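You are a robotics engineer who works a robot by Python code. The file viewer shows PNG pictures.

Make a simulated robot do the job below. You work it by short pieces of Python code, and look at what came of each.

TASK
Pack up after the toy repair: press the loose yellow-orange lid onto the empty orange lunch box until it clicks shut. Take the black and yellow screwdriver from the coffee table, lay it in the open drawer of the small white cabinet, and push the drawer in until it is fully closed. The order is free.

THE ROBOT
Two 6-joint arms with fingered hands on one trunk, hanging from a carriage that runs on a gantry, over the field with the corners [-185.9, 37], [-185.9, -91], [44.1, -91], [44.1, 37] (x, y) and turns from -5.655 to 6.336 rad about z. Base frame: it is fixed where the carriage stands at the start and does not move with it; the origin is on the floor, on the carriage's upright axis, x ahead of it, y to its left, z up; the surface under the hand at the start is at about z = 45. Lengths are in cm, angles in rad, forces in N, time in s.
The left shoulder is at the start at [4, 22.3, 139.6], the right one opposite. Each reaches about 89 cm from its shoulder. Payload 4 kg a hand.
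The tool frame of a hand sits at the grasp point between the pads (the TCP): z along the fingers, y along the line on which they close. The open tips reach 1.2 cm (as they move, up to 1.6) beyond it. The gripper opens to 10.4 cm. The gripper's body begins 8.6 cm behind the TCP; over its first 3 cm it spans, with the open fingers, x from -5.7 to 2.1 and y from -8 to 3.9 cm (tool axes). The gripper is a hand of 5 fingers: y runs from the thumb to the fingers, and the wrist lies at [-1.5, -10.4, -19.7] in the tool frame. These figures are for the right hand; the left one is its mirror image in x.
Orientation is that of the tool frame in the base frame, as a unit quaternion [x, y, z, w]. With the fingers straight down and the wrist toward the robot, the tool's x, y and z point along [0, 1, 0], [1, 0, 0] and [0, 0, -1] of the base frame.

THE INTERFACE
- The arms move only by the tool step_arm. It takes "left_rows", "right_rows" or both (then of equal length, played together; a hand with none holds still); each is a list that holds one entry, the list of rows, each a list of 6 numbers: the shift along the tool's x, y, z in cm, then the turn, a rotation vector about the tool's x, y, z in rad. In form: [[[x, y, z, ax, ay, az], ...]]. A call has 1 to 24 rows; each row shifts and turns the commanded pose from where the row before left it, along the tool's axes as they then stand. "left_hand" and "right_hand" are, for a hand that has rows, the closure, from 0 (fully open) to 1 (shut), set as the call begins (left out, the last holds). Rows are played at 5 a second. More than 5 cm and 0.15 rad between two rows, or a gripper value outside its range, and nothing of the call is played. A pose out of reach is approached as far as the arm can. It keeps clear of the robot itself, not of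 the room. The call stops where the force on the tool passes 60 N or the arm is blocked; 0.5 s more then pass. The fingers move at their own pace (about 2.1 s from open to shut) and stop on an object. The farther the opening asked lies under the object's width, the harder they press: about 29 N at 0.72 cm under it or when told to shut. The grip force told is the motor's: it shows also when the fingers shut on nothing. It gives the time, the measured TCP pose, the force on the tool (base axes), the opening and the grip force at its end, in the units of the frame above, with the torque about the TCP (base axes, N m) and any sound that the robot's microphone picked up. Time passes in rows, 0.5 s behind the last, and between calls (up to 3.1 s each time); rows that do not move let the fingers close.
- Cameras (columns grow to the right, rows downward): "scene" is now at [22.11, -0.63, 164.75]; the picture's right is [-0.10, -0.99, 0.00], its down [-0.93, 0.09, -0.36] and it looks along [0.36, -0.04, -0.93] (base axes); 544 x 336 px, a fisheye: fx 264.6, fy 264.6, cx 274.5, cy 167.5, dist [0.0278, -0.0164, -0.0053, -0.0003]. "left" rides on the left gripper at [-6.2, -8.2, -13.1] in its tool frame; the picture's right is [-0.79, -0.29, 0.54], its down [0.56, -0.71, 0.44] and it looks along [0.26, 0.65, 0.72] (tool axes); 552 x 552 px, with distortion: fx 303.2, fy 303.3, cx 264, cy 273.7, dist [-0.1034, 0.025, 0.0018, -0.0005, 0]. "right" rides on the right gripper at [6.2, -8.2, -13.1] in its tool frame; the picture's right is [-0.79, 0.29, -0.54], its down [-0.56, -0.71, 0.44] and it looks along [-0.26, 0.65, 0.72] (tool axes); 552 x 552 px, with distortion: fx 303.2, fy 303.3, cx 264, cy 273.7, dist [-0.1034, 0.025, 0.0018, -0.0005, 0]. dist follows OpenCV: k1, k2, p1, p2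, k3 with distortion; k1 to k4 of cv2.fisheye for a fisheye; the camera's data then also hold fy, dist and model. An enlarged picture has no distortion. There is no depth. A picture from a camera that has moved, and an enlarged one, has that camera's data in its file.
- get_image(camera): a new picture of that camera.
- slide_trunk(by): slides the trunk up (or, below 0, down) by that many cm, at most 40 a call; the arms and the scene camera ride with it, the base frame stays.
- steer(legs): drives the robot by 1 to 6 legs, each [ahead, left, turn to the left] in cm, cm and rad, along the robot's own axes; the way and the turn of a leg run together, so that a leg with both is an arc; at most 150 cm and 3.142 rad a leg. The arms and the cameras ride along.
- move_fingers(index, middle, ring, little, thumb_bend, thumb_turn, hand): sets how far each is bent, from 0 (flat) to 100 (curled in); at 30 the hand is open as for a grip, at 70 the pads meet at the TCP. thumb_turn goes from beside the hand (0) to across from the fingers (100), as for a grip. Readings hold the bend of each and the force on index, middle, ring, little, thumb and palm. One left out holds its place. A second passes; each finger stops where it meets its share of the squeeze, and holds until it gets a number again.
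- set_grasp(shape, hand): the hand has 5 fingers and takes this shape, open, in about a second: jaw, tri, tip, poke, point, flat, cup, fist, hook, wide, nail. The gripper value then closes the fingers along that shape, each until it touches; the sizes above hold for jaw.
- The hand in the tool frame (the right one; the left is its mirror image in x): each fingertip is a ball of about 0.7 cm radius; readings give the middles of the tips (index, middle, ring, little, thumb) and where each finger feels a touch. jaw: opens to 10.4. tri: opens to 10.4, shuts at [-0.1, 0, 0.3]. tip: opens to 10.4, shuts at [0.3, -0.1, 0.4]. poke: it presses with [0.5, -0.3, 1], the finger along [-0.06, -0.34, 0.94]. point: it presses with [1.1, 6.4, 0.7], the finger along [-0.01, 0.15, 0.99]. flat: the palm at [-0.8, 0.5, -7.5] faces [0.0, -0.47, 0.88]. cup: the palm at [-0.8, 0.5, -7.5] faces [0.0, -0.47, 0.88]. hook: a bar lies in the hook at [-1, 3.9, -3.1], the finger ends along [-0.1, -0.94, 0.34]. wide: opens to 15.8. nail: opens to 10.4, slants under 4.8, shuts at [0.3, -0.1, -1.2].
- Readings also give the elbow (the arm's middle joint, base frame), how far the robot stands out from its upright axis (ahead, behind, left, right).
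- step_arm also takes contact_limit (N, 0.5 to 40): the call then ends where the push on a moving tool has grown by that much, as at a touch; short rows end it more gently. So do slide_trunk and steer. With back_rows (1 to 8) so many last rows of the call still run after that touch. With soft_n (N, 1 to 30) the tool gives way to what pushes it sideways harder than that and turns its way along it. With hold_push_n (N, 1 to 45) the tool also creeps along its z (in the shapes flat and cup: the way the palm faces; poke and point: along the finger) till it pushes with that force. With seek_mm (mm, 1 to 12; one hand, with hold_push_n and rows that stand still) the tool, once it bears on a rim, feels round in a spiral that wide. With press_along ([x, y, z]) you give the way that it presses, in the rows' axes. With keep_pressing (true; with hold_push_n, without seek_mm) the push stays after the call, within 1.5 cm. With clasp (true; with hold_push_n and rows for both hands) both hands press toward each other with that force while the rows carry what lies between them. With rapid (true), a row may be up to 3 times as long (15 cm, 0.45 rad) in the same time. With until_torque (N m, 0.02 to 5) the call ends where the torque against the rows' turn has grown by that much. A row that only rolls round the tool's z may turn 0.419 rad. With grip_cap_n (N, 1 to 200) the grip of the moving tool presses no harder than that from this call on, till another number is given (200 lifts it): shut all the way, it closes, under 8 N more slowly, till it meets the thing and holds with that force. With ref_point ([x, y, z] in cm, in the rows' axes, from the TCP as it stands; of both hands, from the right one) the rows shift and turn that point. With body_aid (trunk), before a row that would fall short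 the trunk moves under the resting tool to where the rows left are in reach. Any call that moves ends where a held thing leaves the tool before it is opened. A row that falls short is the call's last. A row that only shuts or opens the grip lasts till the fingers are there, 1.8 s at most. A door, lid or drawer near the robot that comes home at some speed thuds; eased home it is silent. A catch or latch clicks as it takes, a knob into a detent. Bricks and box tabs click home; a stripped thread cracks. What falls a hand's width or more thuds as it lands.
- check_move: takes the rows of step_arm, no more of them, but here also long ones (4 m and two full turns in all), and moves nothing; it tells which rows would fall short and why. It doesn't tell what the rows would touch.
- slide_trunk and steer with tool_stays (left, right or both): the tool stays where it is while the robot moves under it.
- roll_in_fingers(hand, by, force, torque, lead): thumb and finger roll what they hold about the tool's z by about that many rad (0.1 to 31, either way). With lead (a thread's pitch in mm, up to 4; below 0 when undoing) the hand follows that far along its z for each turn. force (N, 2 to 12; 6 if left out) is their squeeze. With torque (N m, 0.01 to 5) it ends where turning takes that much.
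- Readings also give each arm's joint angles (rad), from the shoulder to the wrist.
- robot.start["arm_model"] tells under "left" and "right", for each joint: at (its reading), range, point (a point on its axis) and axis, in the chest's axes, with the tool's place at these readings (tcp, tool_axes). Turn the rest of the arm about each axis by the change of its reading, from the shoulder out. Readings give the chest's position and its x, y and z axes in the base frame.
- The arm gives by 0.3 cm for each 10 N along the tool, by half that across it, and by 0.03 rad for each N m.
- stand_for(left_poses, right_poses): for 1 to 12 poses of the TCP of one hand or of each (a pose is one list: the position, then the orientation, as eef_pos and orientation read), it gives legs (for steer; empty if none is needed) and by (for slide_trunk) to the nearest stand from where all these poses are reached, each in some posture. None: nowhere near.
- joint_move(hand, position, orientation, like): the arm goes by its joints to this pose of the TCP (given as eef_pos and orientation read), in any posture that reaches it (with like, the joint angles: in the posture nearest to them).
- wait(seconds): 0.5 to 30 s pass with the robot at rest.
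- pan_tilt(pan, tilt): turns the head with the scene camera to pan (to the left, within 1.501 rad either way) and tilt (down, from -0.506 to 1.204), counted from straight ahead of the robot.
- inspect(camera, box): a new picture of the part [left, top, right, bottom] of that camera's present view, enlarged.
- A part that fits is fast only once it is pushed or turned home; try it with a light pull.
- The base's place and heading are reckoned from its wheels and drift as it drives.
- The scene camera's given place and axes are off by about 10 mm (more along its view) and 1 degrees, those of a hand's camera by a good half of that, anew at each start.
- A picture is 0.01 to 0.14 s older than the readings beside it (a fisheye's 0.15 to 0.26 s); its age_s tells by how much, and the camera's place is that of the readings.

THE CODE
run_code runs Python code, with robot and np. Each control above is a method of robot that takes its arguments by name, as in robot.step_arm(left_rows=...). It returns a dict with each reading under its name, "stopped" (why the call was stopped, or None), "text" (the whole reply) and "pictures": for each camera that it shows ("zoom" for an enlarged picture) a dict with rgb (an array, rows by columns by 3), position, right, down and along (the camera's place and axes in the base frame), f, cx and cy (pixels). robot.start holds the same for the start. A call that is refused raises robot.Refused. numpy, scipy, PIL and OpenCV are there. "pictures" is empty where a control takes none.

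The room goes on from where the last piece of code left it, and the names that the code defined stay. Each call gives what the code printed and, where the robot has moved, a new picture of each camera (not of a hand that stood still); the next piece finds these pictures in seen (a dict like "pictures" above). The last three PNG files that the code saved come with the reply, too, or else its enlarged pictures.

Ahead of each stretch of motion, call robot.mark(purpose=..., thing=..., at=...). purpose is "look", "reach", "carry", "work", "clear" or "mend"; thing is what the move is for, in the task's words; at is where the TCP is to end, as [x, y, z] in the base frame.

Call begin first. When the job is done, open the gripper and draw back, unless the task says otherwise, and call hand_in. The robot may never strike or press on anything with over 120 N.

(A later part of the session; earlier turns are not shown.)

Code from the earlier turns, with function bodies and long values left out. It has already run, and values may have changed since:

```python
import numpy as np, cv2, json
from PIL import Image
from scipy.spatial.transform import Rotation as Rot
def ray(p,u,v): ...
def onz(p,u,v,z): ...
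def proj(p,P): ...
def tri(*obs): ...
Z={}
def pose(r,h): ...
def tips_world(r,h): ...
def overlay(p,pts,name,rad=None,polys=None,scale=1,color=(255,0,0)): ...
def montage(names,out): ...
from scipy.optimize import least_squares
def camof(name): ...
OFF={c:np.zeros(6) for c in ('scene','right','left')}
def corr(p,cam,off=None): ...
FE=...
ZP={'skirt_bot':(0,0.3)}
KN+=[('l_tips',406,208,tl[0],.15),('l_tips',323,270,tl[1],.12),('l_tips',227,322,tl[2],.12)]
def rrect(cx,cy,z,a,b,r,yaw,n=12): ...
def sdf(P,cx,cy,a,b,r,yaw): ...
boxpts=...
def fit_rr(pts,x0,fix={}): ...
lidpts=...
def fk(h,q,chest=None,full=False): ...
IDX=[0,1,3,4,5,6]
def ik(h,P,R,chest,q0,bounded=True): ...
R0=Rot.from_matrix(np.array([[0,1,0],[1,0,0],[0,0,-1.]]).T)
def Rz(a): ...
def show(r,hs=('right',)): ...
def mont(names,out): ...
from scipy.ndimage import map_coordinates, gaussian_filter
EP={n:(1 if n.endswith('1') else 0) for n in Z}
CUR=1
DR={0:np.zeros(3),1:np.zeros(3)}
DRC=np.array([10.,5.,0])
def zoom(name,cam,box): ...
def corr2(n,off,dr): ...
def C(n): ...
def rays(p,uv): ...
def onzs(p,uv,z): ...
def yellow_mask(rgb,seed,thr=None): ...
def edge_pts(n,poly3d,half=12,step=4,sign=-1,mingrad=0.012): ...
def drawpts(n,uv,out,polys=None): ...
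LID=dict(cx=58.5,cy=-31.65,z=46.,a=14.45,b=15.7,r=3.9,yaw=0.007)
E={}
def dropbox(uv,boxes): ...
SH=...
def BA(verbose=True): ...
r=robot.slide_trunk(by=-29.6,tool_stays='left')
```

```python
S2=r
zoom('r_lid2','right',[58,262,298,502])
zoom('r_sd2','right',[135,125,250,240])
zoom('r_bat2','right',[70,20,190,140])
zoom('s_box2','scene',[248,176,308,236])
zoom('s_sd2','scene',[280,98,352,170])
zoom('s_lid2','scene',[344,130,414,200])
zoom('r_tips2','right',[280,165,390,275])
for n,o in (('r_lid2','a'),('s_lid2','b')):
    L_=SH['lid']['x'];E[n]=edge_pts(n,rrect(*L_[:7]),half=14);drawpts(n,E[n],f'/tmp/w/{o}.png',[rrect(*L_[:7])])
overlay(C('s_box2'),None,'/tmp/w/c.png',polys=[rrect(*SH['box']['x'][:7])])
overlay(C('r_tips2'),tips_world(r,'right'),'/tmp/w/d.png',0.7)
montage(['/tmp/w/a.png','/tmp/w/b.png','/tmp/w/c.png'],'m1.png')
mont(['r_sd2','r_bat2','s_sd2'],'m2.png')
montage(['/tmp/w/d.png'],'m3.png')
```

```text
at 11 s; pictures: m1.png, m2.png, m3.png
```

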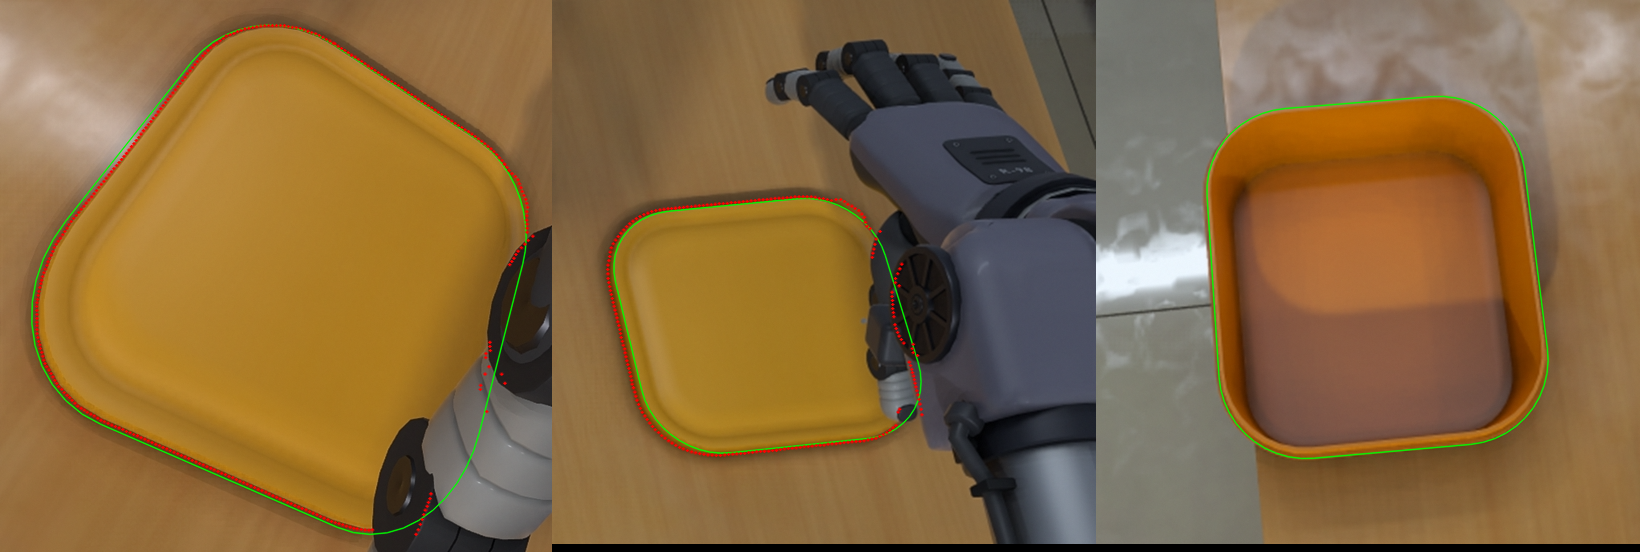

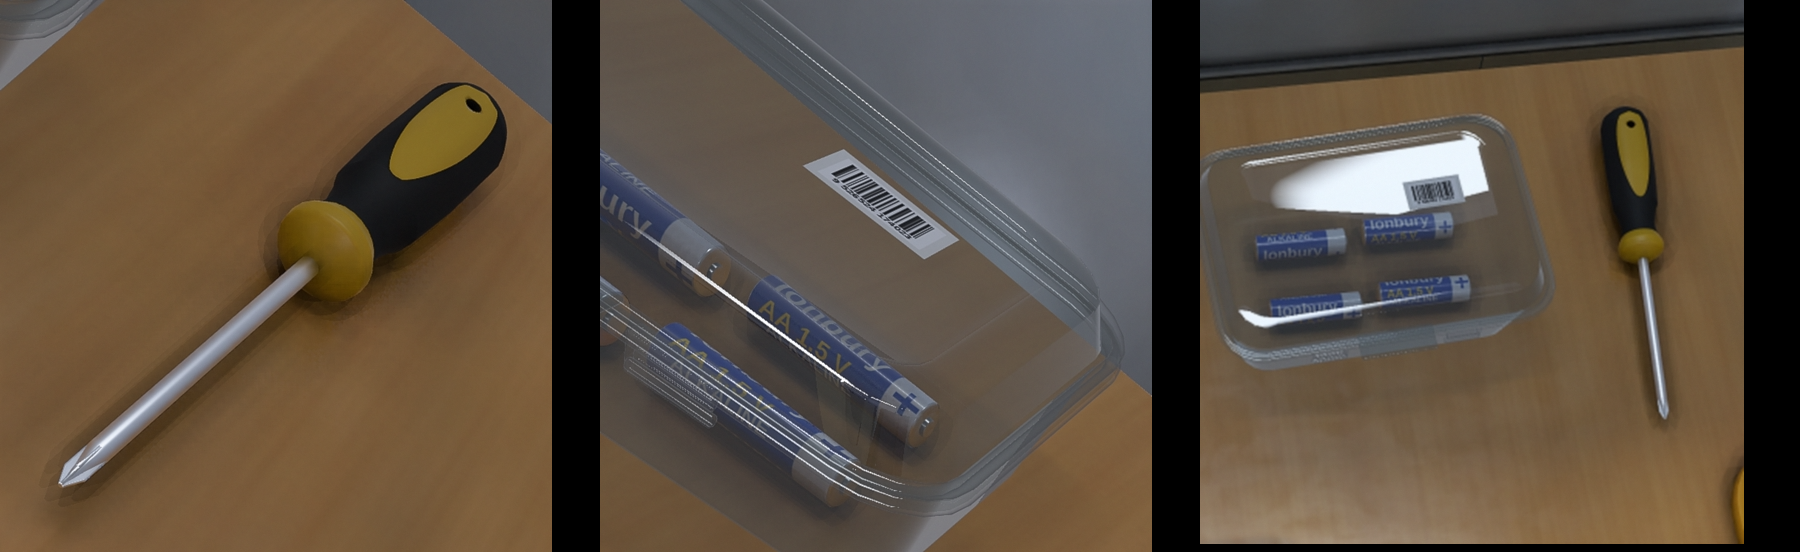

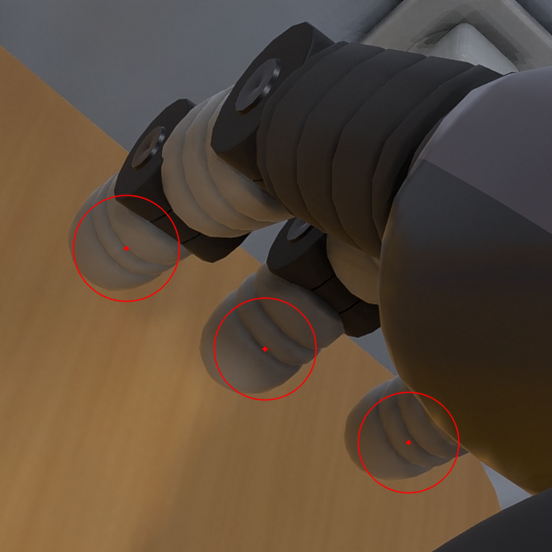

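```python
SH['lid']['obs']['r_lid2']=dropbox(E['r_lid2'],[(375,225,552,552)])
SH['lid']['obs']['s_lid2']=dropbox(E['s_lid2'],[(275,180,552,425)])
FE['barcode']+=[('r_bat2',281,204),('s_sd2',234,193)]
FE['hole']+=[('r_sd2',474,104),('s_sd2',431,124)]
FE['collar']+=[('r_sd2',326,251),('s_sd2',441,246)]
FE['sdtip']+=[('r_sd2',61,485),('s_sd2',464,419)]
FE['plus1']+=[('r_bat2',307,404),('s_sd2',245,227)]
FE['plus2']+=[('s_sd2',262,282)]
B_=SH['box']['x'];E['s_box2']=edge_pts('s_box2',rrect(*B_[:7]),half=8,step=8)
SH['box']['obs']['s_box2']=E['s_box2']
PT=BA()
drawpts('s_box2',E['s_box2'],'/tmp/w/c.png',[rrect(*SH['box']['x'][:7])])
L_=SH['lid']['x'];overlay(C('r_lid2'),None,'/tmp/w/a.png',polys=[rrect(*L_[:7]),rrect(L_[0],L_[1],L_[2]-L_[7],*L_[3:7])])
montage(['/tmp/w/a.png','/tmp/w/c.png'],'m1.png')
```

```text
scene [-0.19 -0.46 -0.58] [0.9  0.63 0.21] sd [0.22 0.2  0.19] [0.08 0.09 0.08]
right [-0.46 -0.12  0.8 ] [ 0.36  0.24 -0.07] sd [0.08 0.07 0.24] [0.08 0.07 0.08]
left [ 0.25 -0.01  0.  ] [ 0.08 -0.54  0.59] sd [0.1  0.09 0.23] [0.13 0.13 0.09]
drift 0 [0.08 0.12] -0.01
lid [ 58.99 -31.82  46.16  14.4   15.58   3.95  -0.     0.99] yaw deg -0.07 sd [0.19 0.11 0.17 0.05 0.06 0.07 0.   0.12]
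box [48.91  6.03 50.73 15.23 13.89  3.68 -0.02 -0.  ] yaw deg -1.15 sd [0.2  0.1  0.29 0.08 0.07 0.1  0.01 0.01]
barcode [ 79.71 -10.3   51.16] [0.2  0.11 0.17]
hole [ 85.12 -22.71  47.68] [0.2  0.12 0.16]
plus1 [ 80.41 -11.71  46.49] [0.2  0.11 0.17]
plus2 [ 76.75 -12.02  46.65] [0.24 0.15 0.25]
plus3 [75.73 -5.98 46.37] [0.25 0.15 0.27]
collar [ 78.18 -22.17  46.29] [0.21 0.11 0.19]
cab_br [115.81  45.57  44.76] [0.43 0.22 0.31]
cab_fr [81.76 45.56 44.9 ] [0.36 0.14 0.41]
screw1 [110.53  46.76  27.34] [0.5  0.3  0.45]
skirt_top [118.37  33.13   7.79] [0.65 0.28 0.68]
skirt_bot [118.27  33.    -0.07] [0.35 0.24 0.29]
pliers [76.71 55.59 31.1 ] [0.43 0.28 0.73]
caster_f [83.57 47.33  2.52] [0.58 0.27 1.17]
dr_br [62.02 48.22 29.08] [0.31 0.2  0.71]
sdtip [ 67.87 -21.39  46.24] [0.2  0.11 0.19]
dr_tr [63.18 48.16 43.64] [0.31 0.18 0.54]
dr_tl [63.5  77.36 43.23] [0.93 1.71 2.9 ]
9v [82.52 53.18 34.72] [0.43 0.23 0.59]
rms 0.26615332519808554 [('box:l_box', 2.0), ('box:l_box', 3.0)]
at 11 s; pictures: c.png, a.png, m1.png
```

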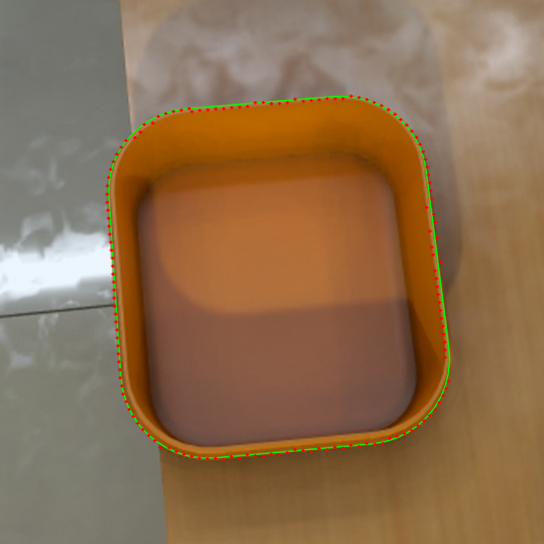

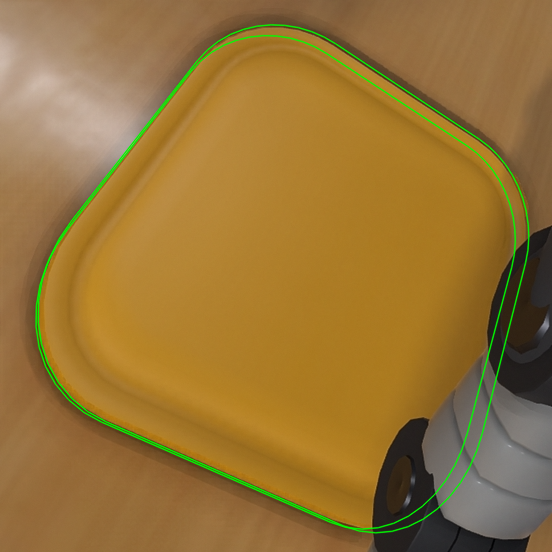

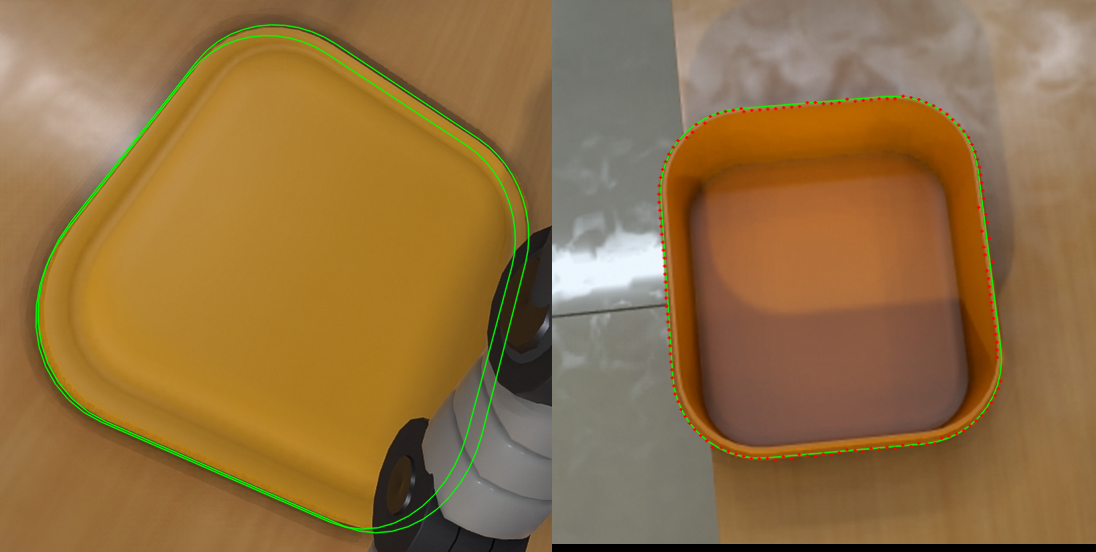

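```python
from scipy.spatial.transform import Slerp
from scipy.interpolate import CubicSpline, PchipInterpolator
def rows_from(p0,Rr0,Ps,Rs):
    rows=[];p,R=np.array(p0,float),Rr0
    for P,Q in zip(Ps,Rs):
        rows.append([float(v) for v in np.r_[R.inv().apply(P-p),(R.inv()*Q).as_rotvec()]]);p,R=np.array(P),Q
    return rows
def path(p0,Rr0,wps,vmax=3.5,wmax=.12,n=None,ease=True):
    """smooth path through waypoints [(P,R),...] -> lists of poses"""
    Ps=np.array([p0]+[w[0] for w in wps],float);Rs=Rot.concatenate([Rr0]+[w[1] for w in wps])
    seg=[max(np.linalg.norm(Ps[i+1]-Ps[i])/vmax,(Rs[i].inv()*Rs[i+1]).magnitude()/wmax,1e-3) for i in range(len(wps))]
    s=np.r_[0,np.cumsum(seg)];T=s[-1]
    if n is None: n=int(np.ceil(T+(2 if ease else 0)))
    if ease and n>=4:
        v=np.ones(n);v[0]=v[-1]=.35;v[1]=v[-2]=.75
    else: v=np.ones(n)
    t=np.minimum(np.cumsum(v)/v.sum()*T,T)
    f=PchipInterpolator(s,Ps) if len(wps)>1 else (lambda t:np.stack([np.interp(t,s,Ps[:,i]) for i in range(3)],1))
    return f(t),list(Slerp(s,Rs)(t))
def plan(r,h,wps,**k):
    p,R=pose(r,h);Ps,Rs=path(p,R,wps,**k);return rows_from(p,R,Ps,Rs)
def go(r,h,wps,hand=None,pk={},**k):
    rows=plan(r,h,wps,**pk);a={h+'_rows':[rows]}
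    if hand is not None: a[h+'_hand']=hand
    return robot.step_arm(**a,**k)
robot.mark(purpose='reach',thing='yellow-orange lid',at=[58.85,-31.8,44.5])
r=go(r,'right',[([58.85,-31.8,46.6],R0)],pk=dict(vmax=2.5));show(r)
zoom('r_lid3','right',[0,100,400,500])
zoom('s_lid3','scene',[338,132,412,206])
L_=SH['lid']['x']
T=tips_world(r,'right');print(T)
overlay(C('r_lid3'),T,'/tmp/w/a.png',0.7,polys=[rrect(*L_[:7])]);overlay(C('s_lid3'),T,'/tmp/w/b.png',0.7,polys=[rrect(*L_[:7])])
montage(['/tmp/w/a.png','/tmp/w/b.png'],'m1.png')
```

```text
stopped: None t 12.6 base [6.36, 11.34, 0.0] chest [6.02, 10.81, 110.28]
right pos [58.74, -31.82, 46.61] q [0.709, 0.705, -0.001, -0.003] F [-0.4, 0.5, -0.2] T [-0.01, 0.02, 0.0] w 15.75 gf 0.0
  tips [[1.44, 8.42, -1.64], [-1.03, 8.65, -1.64], [-3.44, 8.55, -2.0], [-5.95, 7.82, -3.99], [0.02, -8.43, -1.43]] ff [0.0, 0.0, 0.0, 0.0, 0.0, 0.0] bend [12.0, 14.0, 10.0, 0.0, 0.0, 96.0]
  joints [0.271, 0.297, 0.0, 0.97, 0.471, -0.642, -0.272]
[[ 67.18 -30.43  48.21]
 [ 67.39 -32.9   48.2 ]
 [ 67.28 -35.31  48.55]
 [ 66.55 -37.83  50.54]
 [ 50.32 -31.76  48.09]]
at 13 s; pictures: scene, right, a.png, b.png, m1.png
```

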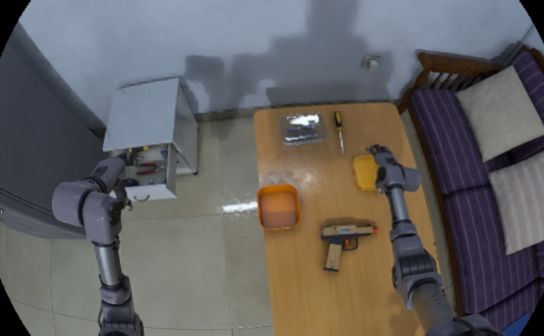

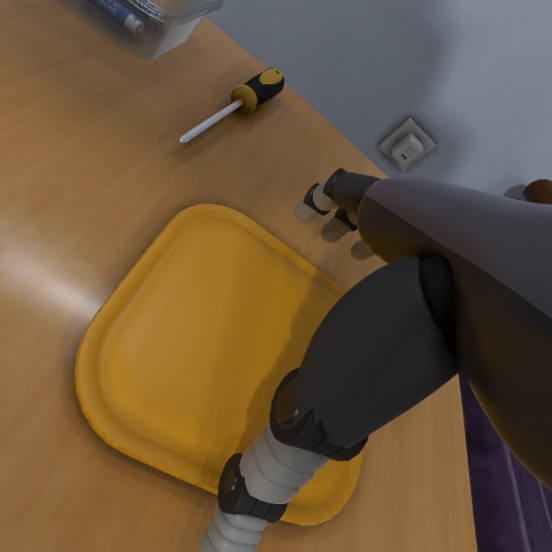

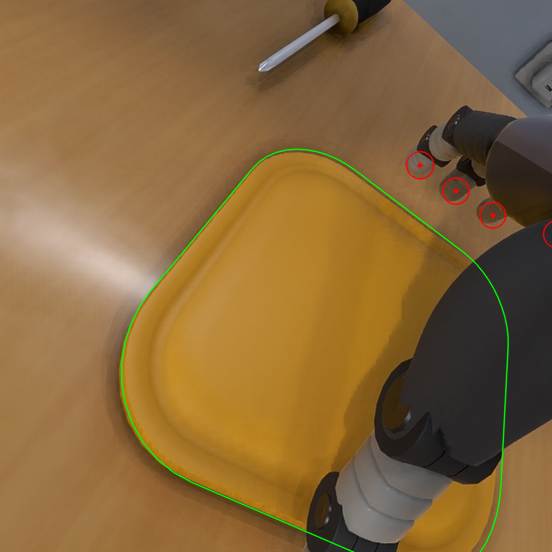

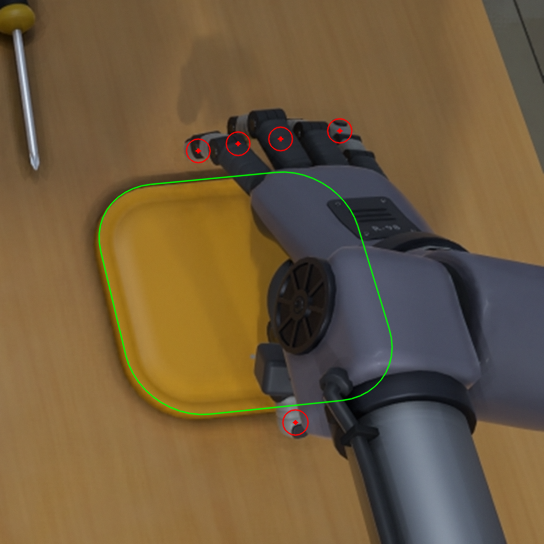

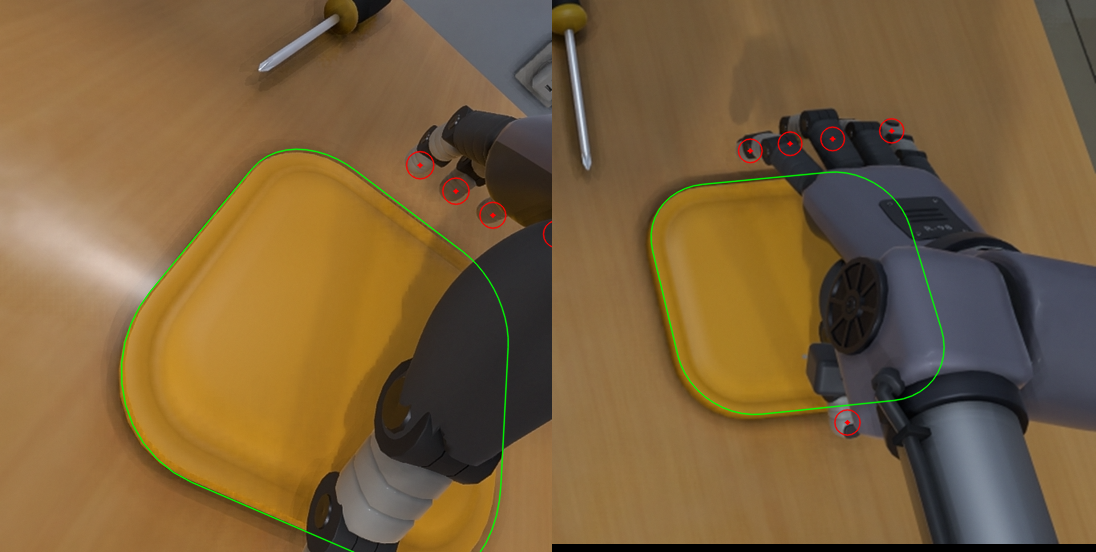

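```python
r=go(r,'right',[([58.95,-31.8,43.9],R0)],pk=dict(n=8,ease=False),contact_limit=2.5);show(r)
print(r['text'][:600])
T=tips_world(r,'right');print(T)
```

```text
stopped: stopped in row 8 (right hand): the force on the tool changed by as much as was asked; the commanded pose now lies on the row's line, as far along as the tool got t 14.8 base [6.36, 11.34, 0.0] chest [6.08, 10.91, 110.03]
right pos [58.8, -31.66, 44.26] q [0.708, 0.707, -0.001, -0.003] F [-1.0, -0.1, 1.0] T [0.0, 0.07, 0.0] w 15.8 gf 0.0
  tips [[1.44, 8.42, -1.64], [-1.03, 8.65, -1.64], [-3.44, 8.55, -2.0], [-5.95, 7.82, -3.99], [0.12, -8.55, -1.57]] ff [0.0, 0.0, 0.0, 0.1, 0.9, 0.1] bend [12.0, 14.0, 10.0, 0.0, 0.0, 95.0]
  joints [0.326, 0.281, 0.0, 0.831, 0.515, -0.565, -0.354]
clock: 14.8
left_eef_pos: [51.02, 44.12, 77.38]
left_orientation: [0.707, 0.707, 0.001, 0.0]
left_wrist_force: [-0.1, 0.1, -0.1]
left_torque: [0.0, 0.01, 0.01]
left_grip_width: 10.37
left_grasp_force: 0.1
left_shape: jaw
left_bend: [30.0, 30.0, 30.0, 30.0, 30.0, 98.0]
left_finger forces: [0.1, 0.0, 0.0, 0.0, 0.0, 0.0]
left_fingertips: [[-1.11, 5.74, 0.31], [1.0, 5.94, 0.4], [3.08, 5.86, -0.04], [5.5, 5.54, -1.79], [-0.02, -5.92, 0.13]]
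left_joint angles: [0.054, 0.387, 0.0, 2.274, 0.321, -1.642, 0.248]
left_elbow: [14.83, 46.14, 78.54]
right_eef_pos: [58.8, -31.66, 44.26]
right_orientation: [0
[[ 67.23 -30.24  45.86]
 [ 67.46 -32.71  45.85]
 [ 67.36 -35.12  46.2 ]
 [ 66.63 -37.63  48.19]
 [ 50.26 -31.53  45.88]]
at 15 s; pictures: scene, right
```

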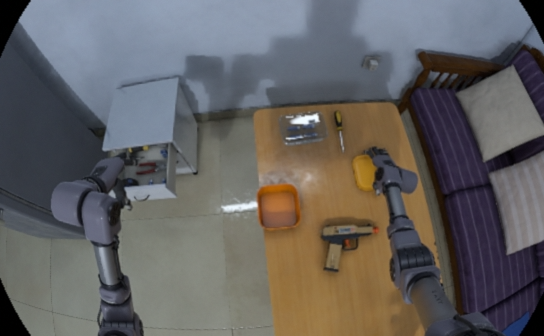

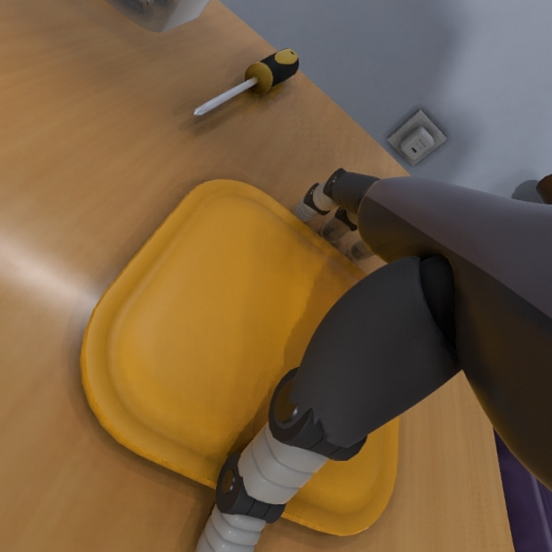

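```python
robot.mark(purpose='reach',thing='yellow-orange lid',at=[58.85,-31.7,44.7])
r=robot.step_arm(right_rows=[[[0,0.05,-0.2,0,0,0],[0,0,-0.15,0,0,0],[0,0,-0.08,0,0,0],[0]*6,[0]*6,[0]*6]],right_hand=0.13,grip_cap_n=10);show(r)
print(tips_world(r,'right'))
print([l for l in r['text'].split('\n') if 'touch' in l])
zoom('r_tips4','right',[270,165,390,285]);zoom('s_lid4','scene',[338,132,412,206])
mont(['r_tips4','s_lid4'],'m1.png')
```

```text
stopped: None t 16.4 base [6.36, 11.34, 0.0] chest [6.1, 10.92, 110.04]
right pos [58.88, -31.79, 44.8] q [0.708, 0.707, -0.001, -0.001] F [0.3, 0.9, 2.3] T [0.04, 0.06, 0.0] w 14.55 gf 5.1
  tips [[1.35, 7.82, -0.91], [-0.96, 7.86, -0.93], [-3.3, 7.98, -1.43], [-5.76, 6.81, -2.78], [0.0, -8.07, -1.21]] ff [2.5, 0.4, 0.2, 0.0, 2.9, 0.1] bend [17.0, 19.0, 16.0, 11.0, 0.0, 96.0]
  joints [0.316, 0.284, 0.0, 0.859, 0.504, -0.581, -0.339]
[[ 66.7  -30.45  45.69]
 [ 66.74 -32.76  45.71]
 [ 66.86 -35.1   46.21]
 [ 65.69 -37.56  47.56]
 [ 50.81 -31.78  46.03]]
['right_touch: [[1.36, 7.28, -1.23], [-0.96, 7.34, -1.0], -, -, [0.05, -7.15, -1.05]]']
at 16 s; pictures: scene, right, m1.png
```

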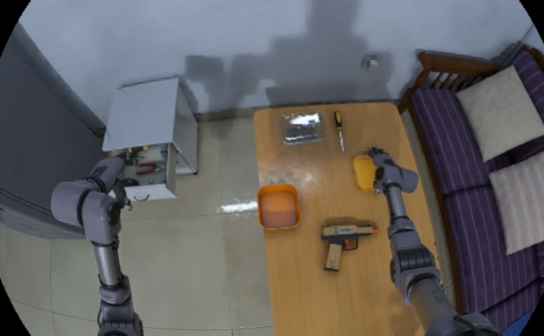

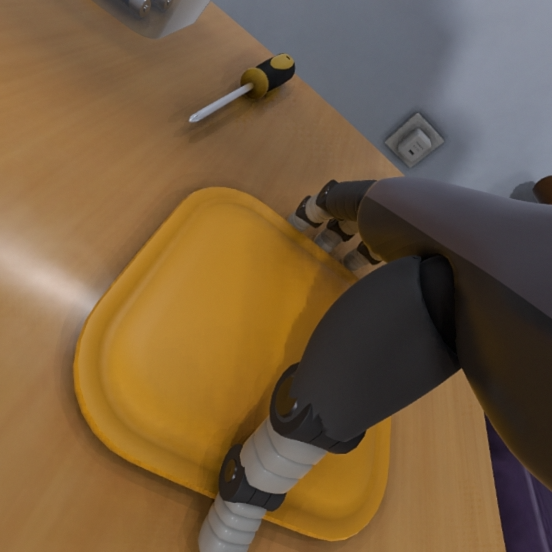

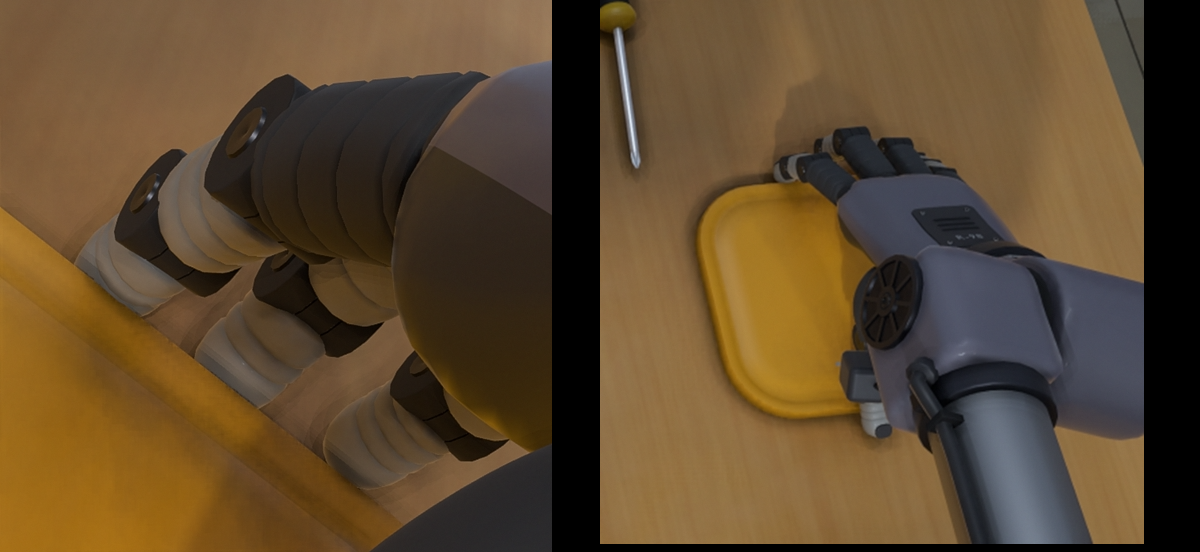

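```python
G0=r
robot.mark(purpose='carry',thing='yellow-orange lid',at=[48.9,6.0,50])
r=robot.step_arm(right_rows=[[[0,0,-d,0,0,0] for d in (0.2,0.4,0.7,0.9,0.9,0.6)]]);show(r)
print([l for l in r['text'].split('\n') if 'touch' in l])
zoom('r_lid5','right',[40,160,420,540]);zoom('s_lid5','scene',[338,132,412,206])
mont(['r_lid5','s_lid5'],'m1.png')
```

```text
stopped: stopped in row 5 (right hand): the held thing left the tool; the commanded pose is now the measured one t 17.7 base [6.37, 11.34, 0.0] chest [6.11, 10.96, 110.04]
right pos [58.85, -31.63, 46.53] q [0.708, 0.707, -0.001, -0.002] F [0.4, 0.3, 0.3] T [-0.01, 0.01, 0.0] w 13.85 gf 9.4
  tips [[1.1, 7.01, -0.53], [-0.98, 7.37, -0.7], [-3.29, 7.6, -1.05], [-5.79, 6.88, -2.86], [0.01, -7.01, -0.5]] ff [0.0, 0.1, 0.0, 0.0, 0.0, 0.0] bend [24.0, 22.0, 19.0, 9.0, 0.0, 97.0]
  joints [0.271, 0.295, 0.0, 0.976, 0.468, -0.642, -0.272]
[]
at 18 s; pictures: scene, right, m1.png
```

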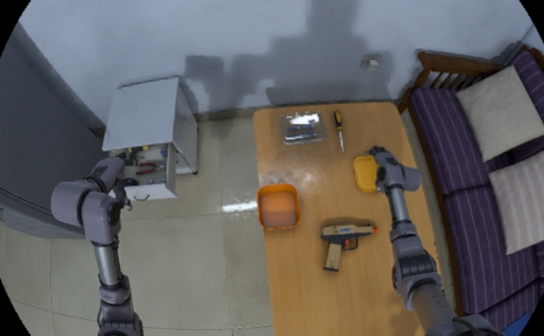

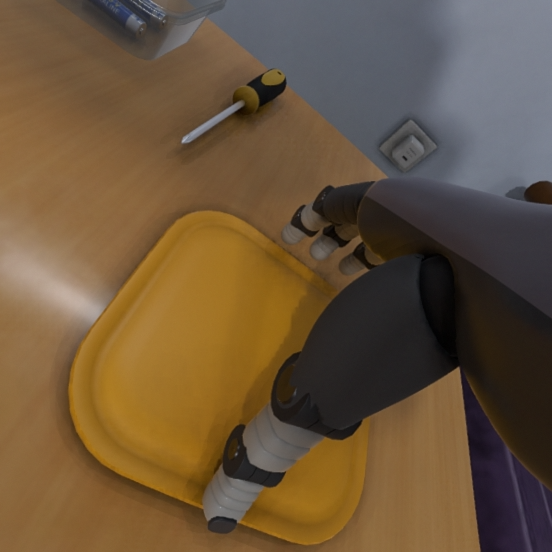

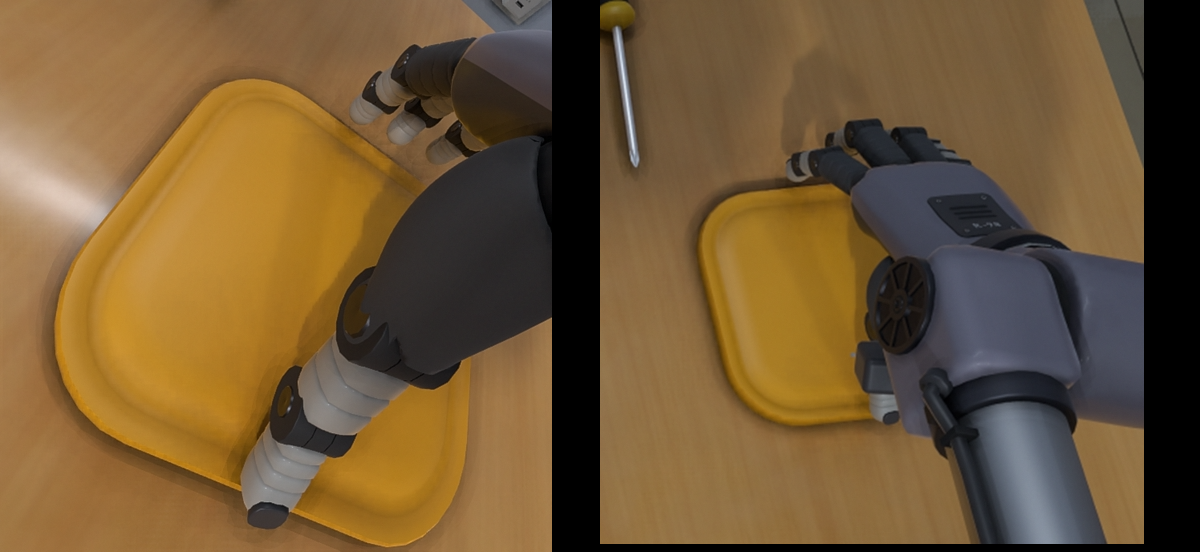

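```python
def clasp_R(h,th,yaw=0.):
    c,s=np.cos(th),np.sin(th)
    M=np.array([[1,0,0],[0,-c,-s],[0,s,-c]]).T if h=='right' else np.array([[-1,0,0],[0,c,-s],[0,-s,-c]]).T
    return Rz(yaw)*Rot.from_matrix(M)
def clasp_pose(h,cen,half,th,yaw,tip):
    R=clasp_R(h,th,yaw);sg=-1 if h=='right' else 1
    T=np.array(cen,float)+Rz(yaw).apply([0,sg*half,0])
    return T-R.apply(tip),R
tipR=np.array([-0.9,7.7,-0.8]);tipL=tipR*[-1,1,1]
for th in (50,60):
  for hgt in (110,):
    for ahead,lat,z,half in [(48,0,45.7,8.4),(45,0,60,14),(36,0,55,8.4),(42,0,55,8.4),(52,-5,51,8.4)]:
        out=[]
        for h,tip in (('right',tipR),('left',tipL)):
            P,R=clasp_pose(h,[ahead,lat,z],half,np.radians(th),0,tip)
            sg=1 if h=='right' else -1
            q,e=ik(h,P,R,(np.array([0,0,hgt]),0),[0.2,0,0,1.2,0,-0.5,1.5*sg])
            _,_,pts=fk(h,q,(np.array([0,0,hgt]),0),True)
            out.append(f"{h[0]} e{e:.1f} {q[IDX]} wr{pts[5]}")
        print(th,hgt,(ahead,lat,z,half),' | '.join(out))
zoom('s_near','scene',[250,236,450,336])
```

```text
50 110 (48, 0, 45.7, 8.4) r e0.0 [ 0.31 -0.34  1.1  -0.1  -1.41  1.69] wr[ 47.4  -11.24  71.76] | l e6.0 [ 0.82 -0.07  0.03 -2.86  0.96 -1.72] wr[53.37 11.58 68.05]
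50 110 (45, 0, 60, 14) r e0.0 [ 0.23 -0.36  1.71 -0.13 -1.93  1.6 ] wr[ 44.4  -16.84  86.06] | l e0.3 [ 0.23  0.03  1.68 -2.86  1.9  -1.49] wr[44.4  17.2  85.99]
50 110 (36, 0, 55, 8.4) r e4.5 [-0.01 -0.4   1.78 -0.1  -1.8   1.54] wr[ 37.41 -16.12  79.15] | l e3.4 [-0.06 -0.05  1.82 -2.86  1.75 -1.53] wr[35.6  14.95 80.18]
50 110 (42, 0, 55, 8.4) r e2.6 [ 0.15 -0.4   1.6  -0.13 -1.76  1.6 ] wr[ 42.78 -14.03  79.99] | l e3.2 [ 0.11 -0.05  1.62 -2.86  1.73 -1.52] wr[41.6  14.72 80.2 ]
50 110 (52, -5, 51, 8.4) r e0.0 [ 0.41 -0.25  1.18 -0.   -1.57  1.67] wr[ 51.4  -16.24  77.06] | l e5.6 [ 0.93 -0.13  0.03 -2.86  1.03 -1.64] wr[56.79  7.55 73.85]
60 110 (48, 0, 45.7, 8.4) r e0.0 [ 0.3  -0.25  1.17  0.16 -1.45  1.63] wr[ 47.4  -15.73  70.87] | l e0.0 [ 0.31 -0.02  1.04 -2.75  1.36 -1.65] wr[47.4  15.72 70.87]
60 110 (45, 0, 60, 14) r e0.0 [ 0.22 -0.22  1.78  0.21 -1.97  1.7 ] wr[ 44.4  -21.33  85.17] | l e0.0 [ 0.22  0.13  1.62 -2.59  1.82 -1.46] wr[44.4  21.32 85.17]
60 110 (36, 0, 55, 8.4) r e1.1 [-0.05 -0.4   1.87  0.02 -1.83  1.55] wr[ 35.89 -16.95  79.63] | l e0.0 [-0.06 -0.03  1.81 -2.76  1.73 -1.51] wr[35.4  15.72 80.17]
60 110 (42, 0, 55, 8.4) r e0.0 [ 0.1  -0.38  1.7   0.03 -1.8   1.62] wr[ 41.4  -15.73  80.17] | l e0.0 [ 0.11 -0.02  1.61 -2.76  1.71 -1.51] wr[41.4  15.72 80.17]
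60 110 (52, -5, 51, 8.4) r e0.0 [ 0.4  -0.15  1.22  0.26 -1.6   1.64] wr[ 51.4  -20.73  76.17] | l e5.4 [ 0.91 -0.1   0.03 -2.72  1.05 -1.76] wr[57.18 10.24 73.45]
at 18 s; pictures: 062_zoom.png
```

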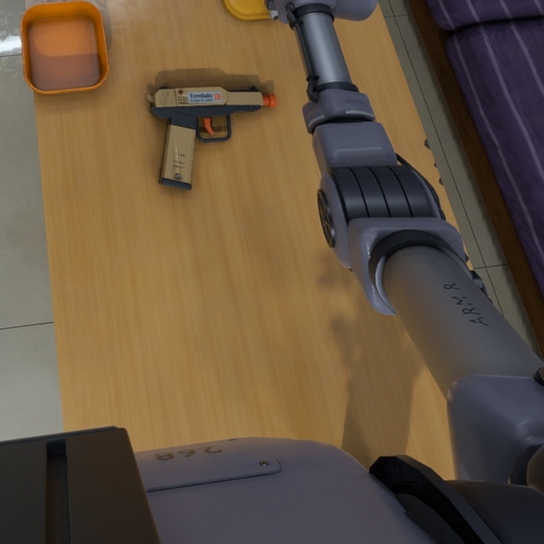

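```python
TH=np.radians(63);REL=np.radians(12)
tipR=np.array([0.0,8.5,-1.6]);tipL=tipR*[-1,1,1];TIP={'right':tipR,'left':tipL}
def chest_of(r):
    return (np.array(r['chest position'],float), float(np.arctan2(r['chest axes'][0][1],r['chest axes'][0][0])))
def plan2(r,wr,wl,n=None,**k):
    pr,Rr=pose(r,'right');pl,Rl=pose(r,'left')
    if n is None: n=max(len(path(pr,Rr,wr,**k)[1]),len(path(pl,Rl,wl,**k)[1]))
    a=path(pr,Rr,wr,n=n,**k);b=path(pl,Rl,wl,n=n,**k)
    return rows_from(pr,Rr,*a),rows_from(pl,Rl,*b),a,b
def trace(r,h,PR,ch=None):
    q=np.array(r[h+'_joint angles']);ch=ch or chest_of(r)
    for P,R in zip(*PR):
        q,e=ik(h,P,R,ch,q);T=P+R.apply(np.array(r[h+'_fingertips']))
        print(h[0],P,'e%.1f'%e,q[IDX],'lowest %.1f'%T[:,2].min())
ch=chest_of(r);cen=ch[0]*[1,1,0]+[48,0,56]
PRr=clasp_pose('right',cen,12.5,TH,REL,tipR);PRl=clasp_pose('left',cen,12.5,TH,REL,tipL)
p,R=pose(r,'right')
rr,rl,a,b=plan2(r,[(p+[0,0.5,5],R),PRr],[PRl],vmax=4,wmax=.135)
print(len(rr),np.abs(np.array(rr)[:,3:]).max(),np.linalg.norm(np.array(rr)[:,3:],axis=1).max(),np.linalg.norm(np.array(rl)[:,3:],axis=1).max())
trace(r,'right',a);trace(r,'left',b)
print(robot.check_move(right_rows=[rr],left_rows=[rl])['text'])
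for z,half in ((45.6,10),(45.6,8.2),(45.6,7.6)):
    for h in ('right','left'):
        P,R=clasp_pose(h,cen*[1,1,0]+[0,0,z],half,TH,REL,TIP[h]);q,e=ik(h,P,R,ch,[0.2,0,0,1.2,0,-1.4,1.6]);print(h,z,half,q[IDX],round(e,2))
```

```text
17 0.08761412247455344 0.12227729012687213 0.13224063840987083
r [ 58.85 -31.55  47.97] e0.0 [ 0.24  0.31  1.06  0.45 -0.7  -0.23] lowest 48.5
r [ 58.85 -31.27  50.87] e0.0 [ 0.2   0.32  1.21  0.42 -0.79 -0.16] lowest 51.4
r [ 58.84 -30.68  52.65] e0.0 [ 0.2   0.32  1.27  0.38 -0.89 -0.04] lowest 52.9
r [ 58.8  -29.8   54.13] e0.0 [ 0.23  0.32  1.3   0.35 -1.02  0.08] lowest 53.8
r [ 58.72 -28.62  55.49] e0.0 [ 0.25  0.31  1.33  0.33 -1.13  0.2 ] lowest 54.6
r [ 58.6  -27.15  56.74] e0.0 [ 0.28  0.29  1.35  0.32 -1.24  0.31] lowest 55.2
r [ 58.45 -25.39  57.88] e0.0 [ 0.31  0.27  1.37  0.3  -1.35  0.42] lowest 55.6
r [ 58.27 -23.33  58.9 ] e0.0 [ 0.33  0.24  1.38  0.3  -1.45  0.53] lowest 56.0
r [ 58.05 -20.99  59.81] e0.0 [ 0.35  0.21  1.39  0.29 -1.54  0.64] lowest 56.2
r [ 57.8  -18.36  60.6 ] e0.0 [ 0.37  0.17  1.4   0.29 -1.62  0.76] lowest 56.5
r [ 57.52 -15.43  61.27] e0.0 [ 0.38  0.12  1.41  0.29 -1.7   0.87] lowest 56.6
r [ 57.2  -12.23  61.83] e0.0 [ 0.39  0.07  1.42  0.29 -1.76  1.  ] lowest 56.7
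r [56.86 -8.73 62.26] e0.0 [ 0.39  0.02  1.43  0.29 -1.81  1.12] lowest 56.7
r [56.49 -4.95 62.58] e0.0 [ 0.39 -0.04  1.43  0.29 -1.84  1.25] lowest 56.7
r [56.09 -0.89 62.77] e0.0 [ 0.38 -0.11  1.43  0.29 -1.86  1.37] lowest 56.7
r [55.77  2.34 62.84] e0.0 [ 0.38 -0.16  1.43  0.29 -1.86  1.47] lowest 56.6
r [55.61  3.9  62.85] e0.0 [ 0.37 -0.19  1.42  0.28 -1.86  1.51] lowest 56.6
l [51.1  43.58 77.08] e0.0 [ 0.07  0.35  2.27  0.29 -1.68  0.26] lowest 76.6
l [51.17 42.29 76.37] e0.0 [ 0.1   0.26  2.24  0.22 -1.73  0.29] lowest 75.6
l [51.27 40.57 75.41] e0.0 [ 0.13  0.17  2.2   0.15 -1.78  0.35] lowest 74.2
l [51.38 38.84 74.45] e0.0 [ 0.15  0.09  2.15  0.08 -1.82  0.43] lowest 72.8
l [51.48 37.12 73.49] e0.0 [ 0.17  0.03  2.11  0.04 -1.85  0.52] lowest 71.4
l [51.58 35.4  72.53] e0.0 [ 0.18 -0.02  2.07  0.01 -1.87  0.62] lowest 69.9
l [51.68 33.68 71.57] e0.0 [ 0.19 -0.06  2.03 -0.01 -1.88  0.73] lowest 68.5
l [51.78 31.96 70.61] e0.0 [ 0.19 -0.09  1.99 -0.02 -1.89  0.84] lowest 67.1
l [51.89 30.24 69.65] e0.0 [ 0.19 -0.12  1.95 -0.02 -1.9   0.96] lowest 65.7
l [51.99 28.52 68.7 ] e0.0 [ 0.19 -0.15  1.92 -0.   -1.9   1.09] lowest 64.4
l [52.09 26.8  67.74] e0.0 [ 0.19 -0.17  1.89  0.02 -1.89  1.21] lowest 63.1
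l [52.19 25.07 66.78] e0.0 [ 0.18 -0.19  1.86  0.04 -1.88  1.34] lowest 61.9
l [52.29 23.35 65.82] e0.0 [ 0.17 -0.21  1.83  0.07 -1.86  1.47] lowest 60.8
l [52.4  21.63 64.86] e0.0 [ 0.16 -0.23  1.8   0.11 -1.84  1.59] lowest 59.6
l [52.5  19.91 63.9 ] e0.0 [ 0.15 -0.25  1.77  0.14 -1.81  1.71] lowest 58.5
l [52.57 18.62 63.18] e0.0 [ 0.14 -0.26  1.75  0.16 -1.78  1.8 ] lowest 57.7
l [52.61 18.02 62.85] e0.0 [ 0.13 -0.27  1.74  0.18 -1.76  1.85] lowest 57.4
left hand would fall short: row 13, 14, 15, 16, 17 (row 13: the arm would meet the robot's body; short by 1.4 cm and 0.105 rad; another posture of the arm reaches the last pose; with body_aid the robot looks for a place from which the rows are in reach)
left fingertips at the last pose, as now bent (base frame): [[53.2, 20.4, 57.5], [51.1, 19.9, 57.4], [49.0, 19.8, 57.6], [46.3, 20.7, 58.7], [53.2, 15.1, 68.0]]
right fingertips at the last pose, as now bent (base frame): [[57.6, 0.4, 56.7], [55.5, -0.3, 56.4], [53.4, -1.2, 56.4], [51.2, -3.0, 57.9], [55.1, 6.6, 69.1]]
right 45.6 10 [ 0.4  -0.2   1.04  0.27 -1.51  1.42] 0.0
left 45.6 10 [ 0.15 -0.26  1.37  0.19 -1.42  1.79] 0.0
right 45.6 8.2 [ 0.39 -0.23  1.04  0.24 -1.5   1.43] 0.0
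left 45.6 8.2 [ 0.17 -0.29  1.33  0.15 -1.4   1.8 ] 0.0
right 45.6 7.6 [ 0.39 -0.25  1.04  0.22 -1.49  1.44] 0.0
left 45.6 7.6 [ 0.17 -0.3   1.32  0.14 -1.39  1.8 ] 0.0
at 18 s; pictures: scene
```

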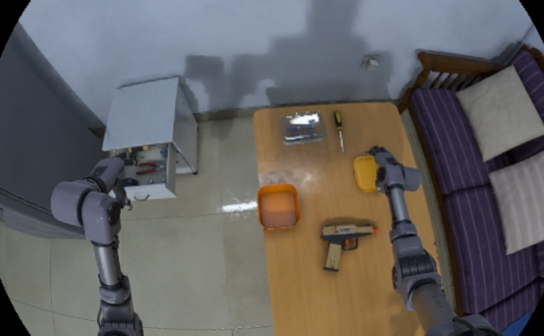

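```python
def chk(r,h,poses):
    p,R=pose(r,h);rows=rows_from(p,R,[np.array(a,float) for a,b in poses],[b for a,b in poses])
    t=robot.check_move(**{h+'_rows':[rows]})['text']
    return t.split('\n')[0][:150]
for th in (63,70):
 for rel in (0,10):
  for ahead,z in ((50,46),(52,50),(54,54),(52,58),(56,58)):
    out=[]
    for h in ('right','left'):
        P,R=clasp_pose(h,ch[0]*[1,1,0]+[ahead,0,z],7.6,np.radians(th),np.radians(rel),TIP[h]);q,e=ik(h,P,R,ch,[0.2,0,0,1.2,0,-1.4,1.6])
        t=chk(r,h,[(P,R)])
        out.append(f"{h[0]} {q[IDX]} e{e:.1f} {'SHORT' if 'short' in t and 'would fall' in t else 'ok'}")
    print(th,rel,ahead,z,' | '.join(out))
print(t)
```

```text
63 0 50 46 r [ 0.34 -0.26  1.13  0.21 -1.44  1.63] e0.0 SHORT | l [ 0.34 -0.26  1.12  0.21 -1.44  1.63] e0.0 SHORT
63 0 52 50 r [ 0.38 -0.26  1.19  0.21 -1.54  1.66] e0.0 SHORT | l [ 0.38 -0.26  1.19  0.21 -1.54  1.66] e0.0 SHORT
63 0 54 54 r [ 0.44 -0.27  1.23  0.21 -1.63  1.7 ] e0.0 SHORT | l [ 0.44 -0.27  1.23  0.21 -1.63  1.7 ] e0.0 SHORT
63 0 52 58 r [ 0.38 -0.31  1.44  0.17 -1.78  1.72] e0.0 SHORT | l [ 0.38 -0.31  1.44  0.17 -1.78  1.72] e0.0 SHORT
63 0 56 58 r [ 0.51 -0.27  1.25  0.21 -1.71  1.74] e0.0 ok | l [ 0.51 -0.27  1.25  0.21 -1.71  1.74] e0.0 SHORT
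63 10 50 46 r [ 0.44 -0.24  0.98  0.24 -1.46  1.47] e0.0 ok | l [ 0.25 -0.28  1.24  0.17 -1.39  1.78] e0.0 SHORT
63 10 52 50 r [ 0.48 -0.24  1.05  0.24 -1.56  1.51] e0.0 ok | l [ 0.3  -0.3   1.3   0.16 -1.5   1.82] e0.0 SHORT
63 10 54 54 r [ 0.53 -0.25  1.09  0.24 -1.65  1.54] e0.0 ok | l [ 0.36 -0.3   1.34  0.15 -1.59  1.85] e0.0 SHORT
63 10 52 58 r [ 0.46 -0.28  1.32  0.21 -1.82  1.58] e0.0 SHORT | l [ 0.31 -0.35  1.54  0.1  -1.74  1.86] e0.0 SHORT
63 10 56 58 r [ 0.6  -0.25  1.1   0.25 -1.73  1.58] e0.0 ok | l [ 0.43 -0.31  1.37  0.15 -1.68  1.88] e0.0 SHORT
70 0 50 46 r [ 0.34 -0.19  1.14  0.4  -1.45  1.59] e0.0 ok | l [ 0.34 -0.19  1.14  0.4  -1.45  1.59] e0.0 ok
70 0 52 50 r [ 0.38 -0.2   1.21  0.39 -1.55  1.64] e0.0 ok | l [ 0.38 -0.2   1.21  0.39 -1.55  1.64] e0.0 ok
70 0 54 54 r [ 0.43 -0.2   1.25  0.39 -1.64  1.69] e0.0 ok | l [ 0.43 -0.2   1.25  0.39 -1.64  1.69] e0.0 ok
70 0 52 58 r [ 0.37 -0.23  1.47  0.37 -1.79  1.74] e0.0 SHORT | l [ 0.37 -0.23  1.47  0.37 -1.78  1.74] e0.0 SHORT
70 0 56 58 r [ 0.5  -0.2   1.28  0.4  -1.71  1.74] e0.0 ok | l [ 0.5  -0.2   1.28  0.4  -1.71  1.73] e0.0 ok
70 10 50 46 r [ 0.46 -0.17  0.95  0.42 -1.48  1.43] e0.0 ok | l [ 0.23 -0.22  1.28  0.36 -1.4   1.74] e0.0 SHORT
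70 10 52 50 r [ 0.5  -0.18  1.03  0.42 -1.58  1.48] e0.0 ok | l [ 0.27 -0.23  1.35  0.34 -1.5   1.79] e0.0 SHORT
70 10 54 54 r [ 0.55 -0.18  1.07  0.42 -1.66  1.53] e0.0 ok | l [ 0.33 -0.23  1.39  0.34 -1.59  1.84] e0.0 SHORT
70 10 52 58 r [ 0.47 -0.21  1.32  0.4  -1.83  1.59] e0.0 ok | l [ 0.28 -0.27  1.59  0.3  -1.73  1.87] e0.0 SHORT
70 10 56 58 r [ 0.61 -0.18  1.09  0.43 -1.74  1.57] e0.0 ok | l [ 0.4  -0.24  1.42  0.34 -1.67  1.88] e0.0 SHORT
left hand would fall short: row 1 (row 1: the arm would meet the robot's body; short by 1.8 cm and 0.105 rad; another posture of the arm reaches the l
at 18 s; pictures: scene
```

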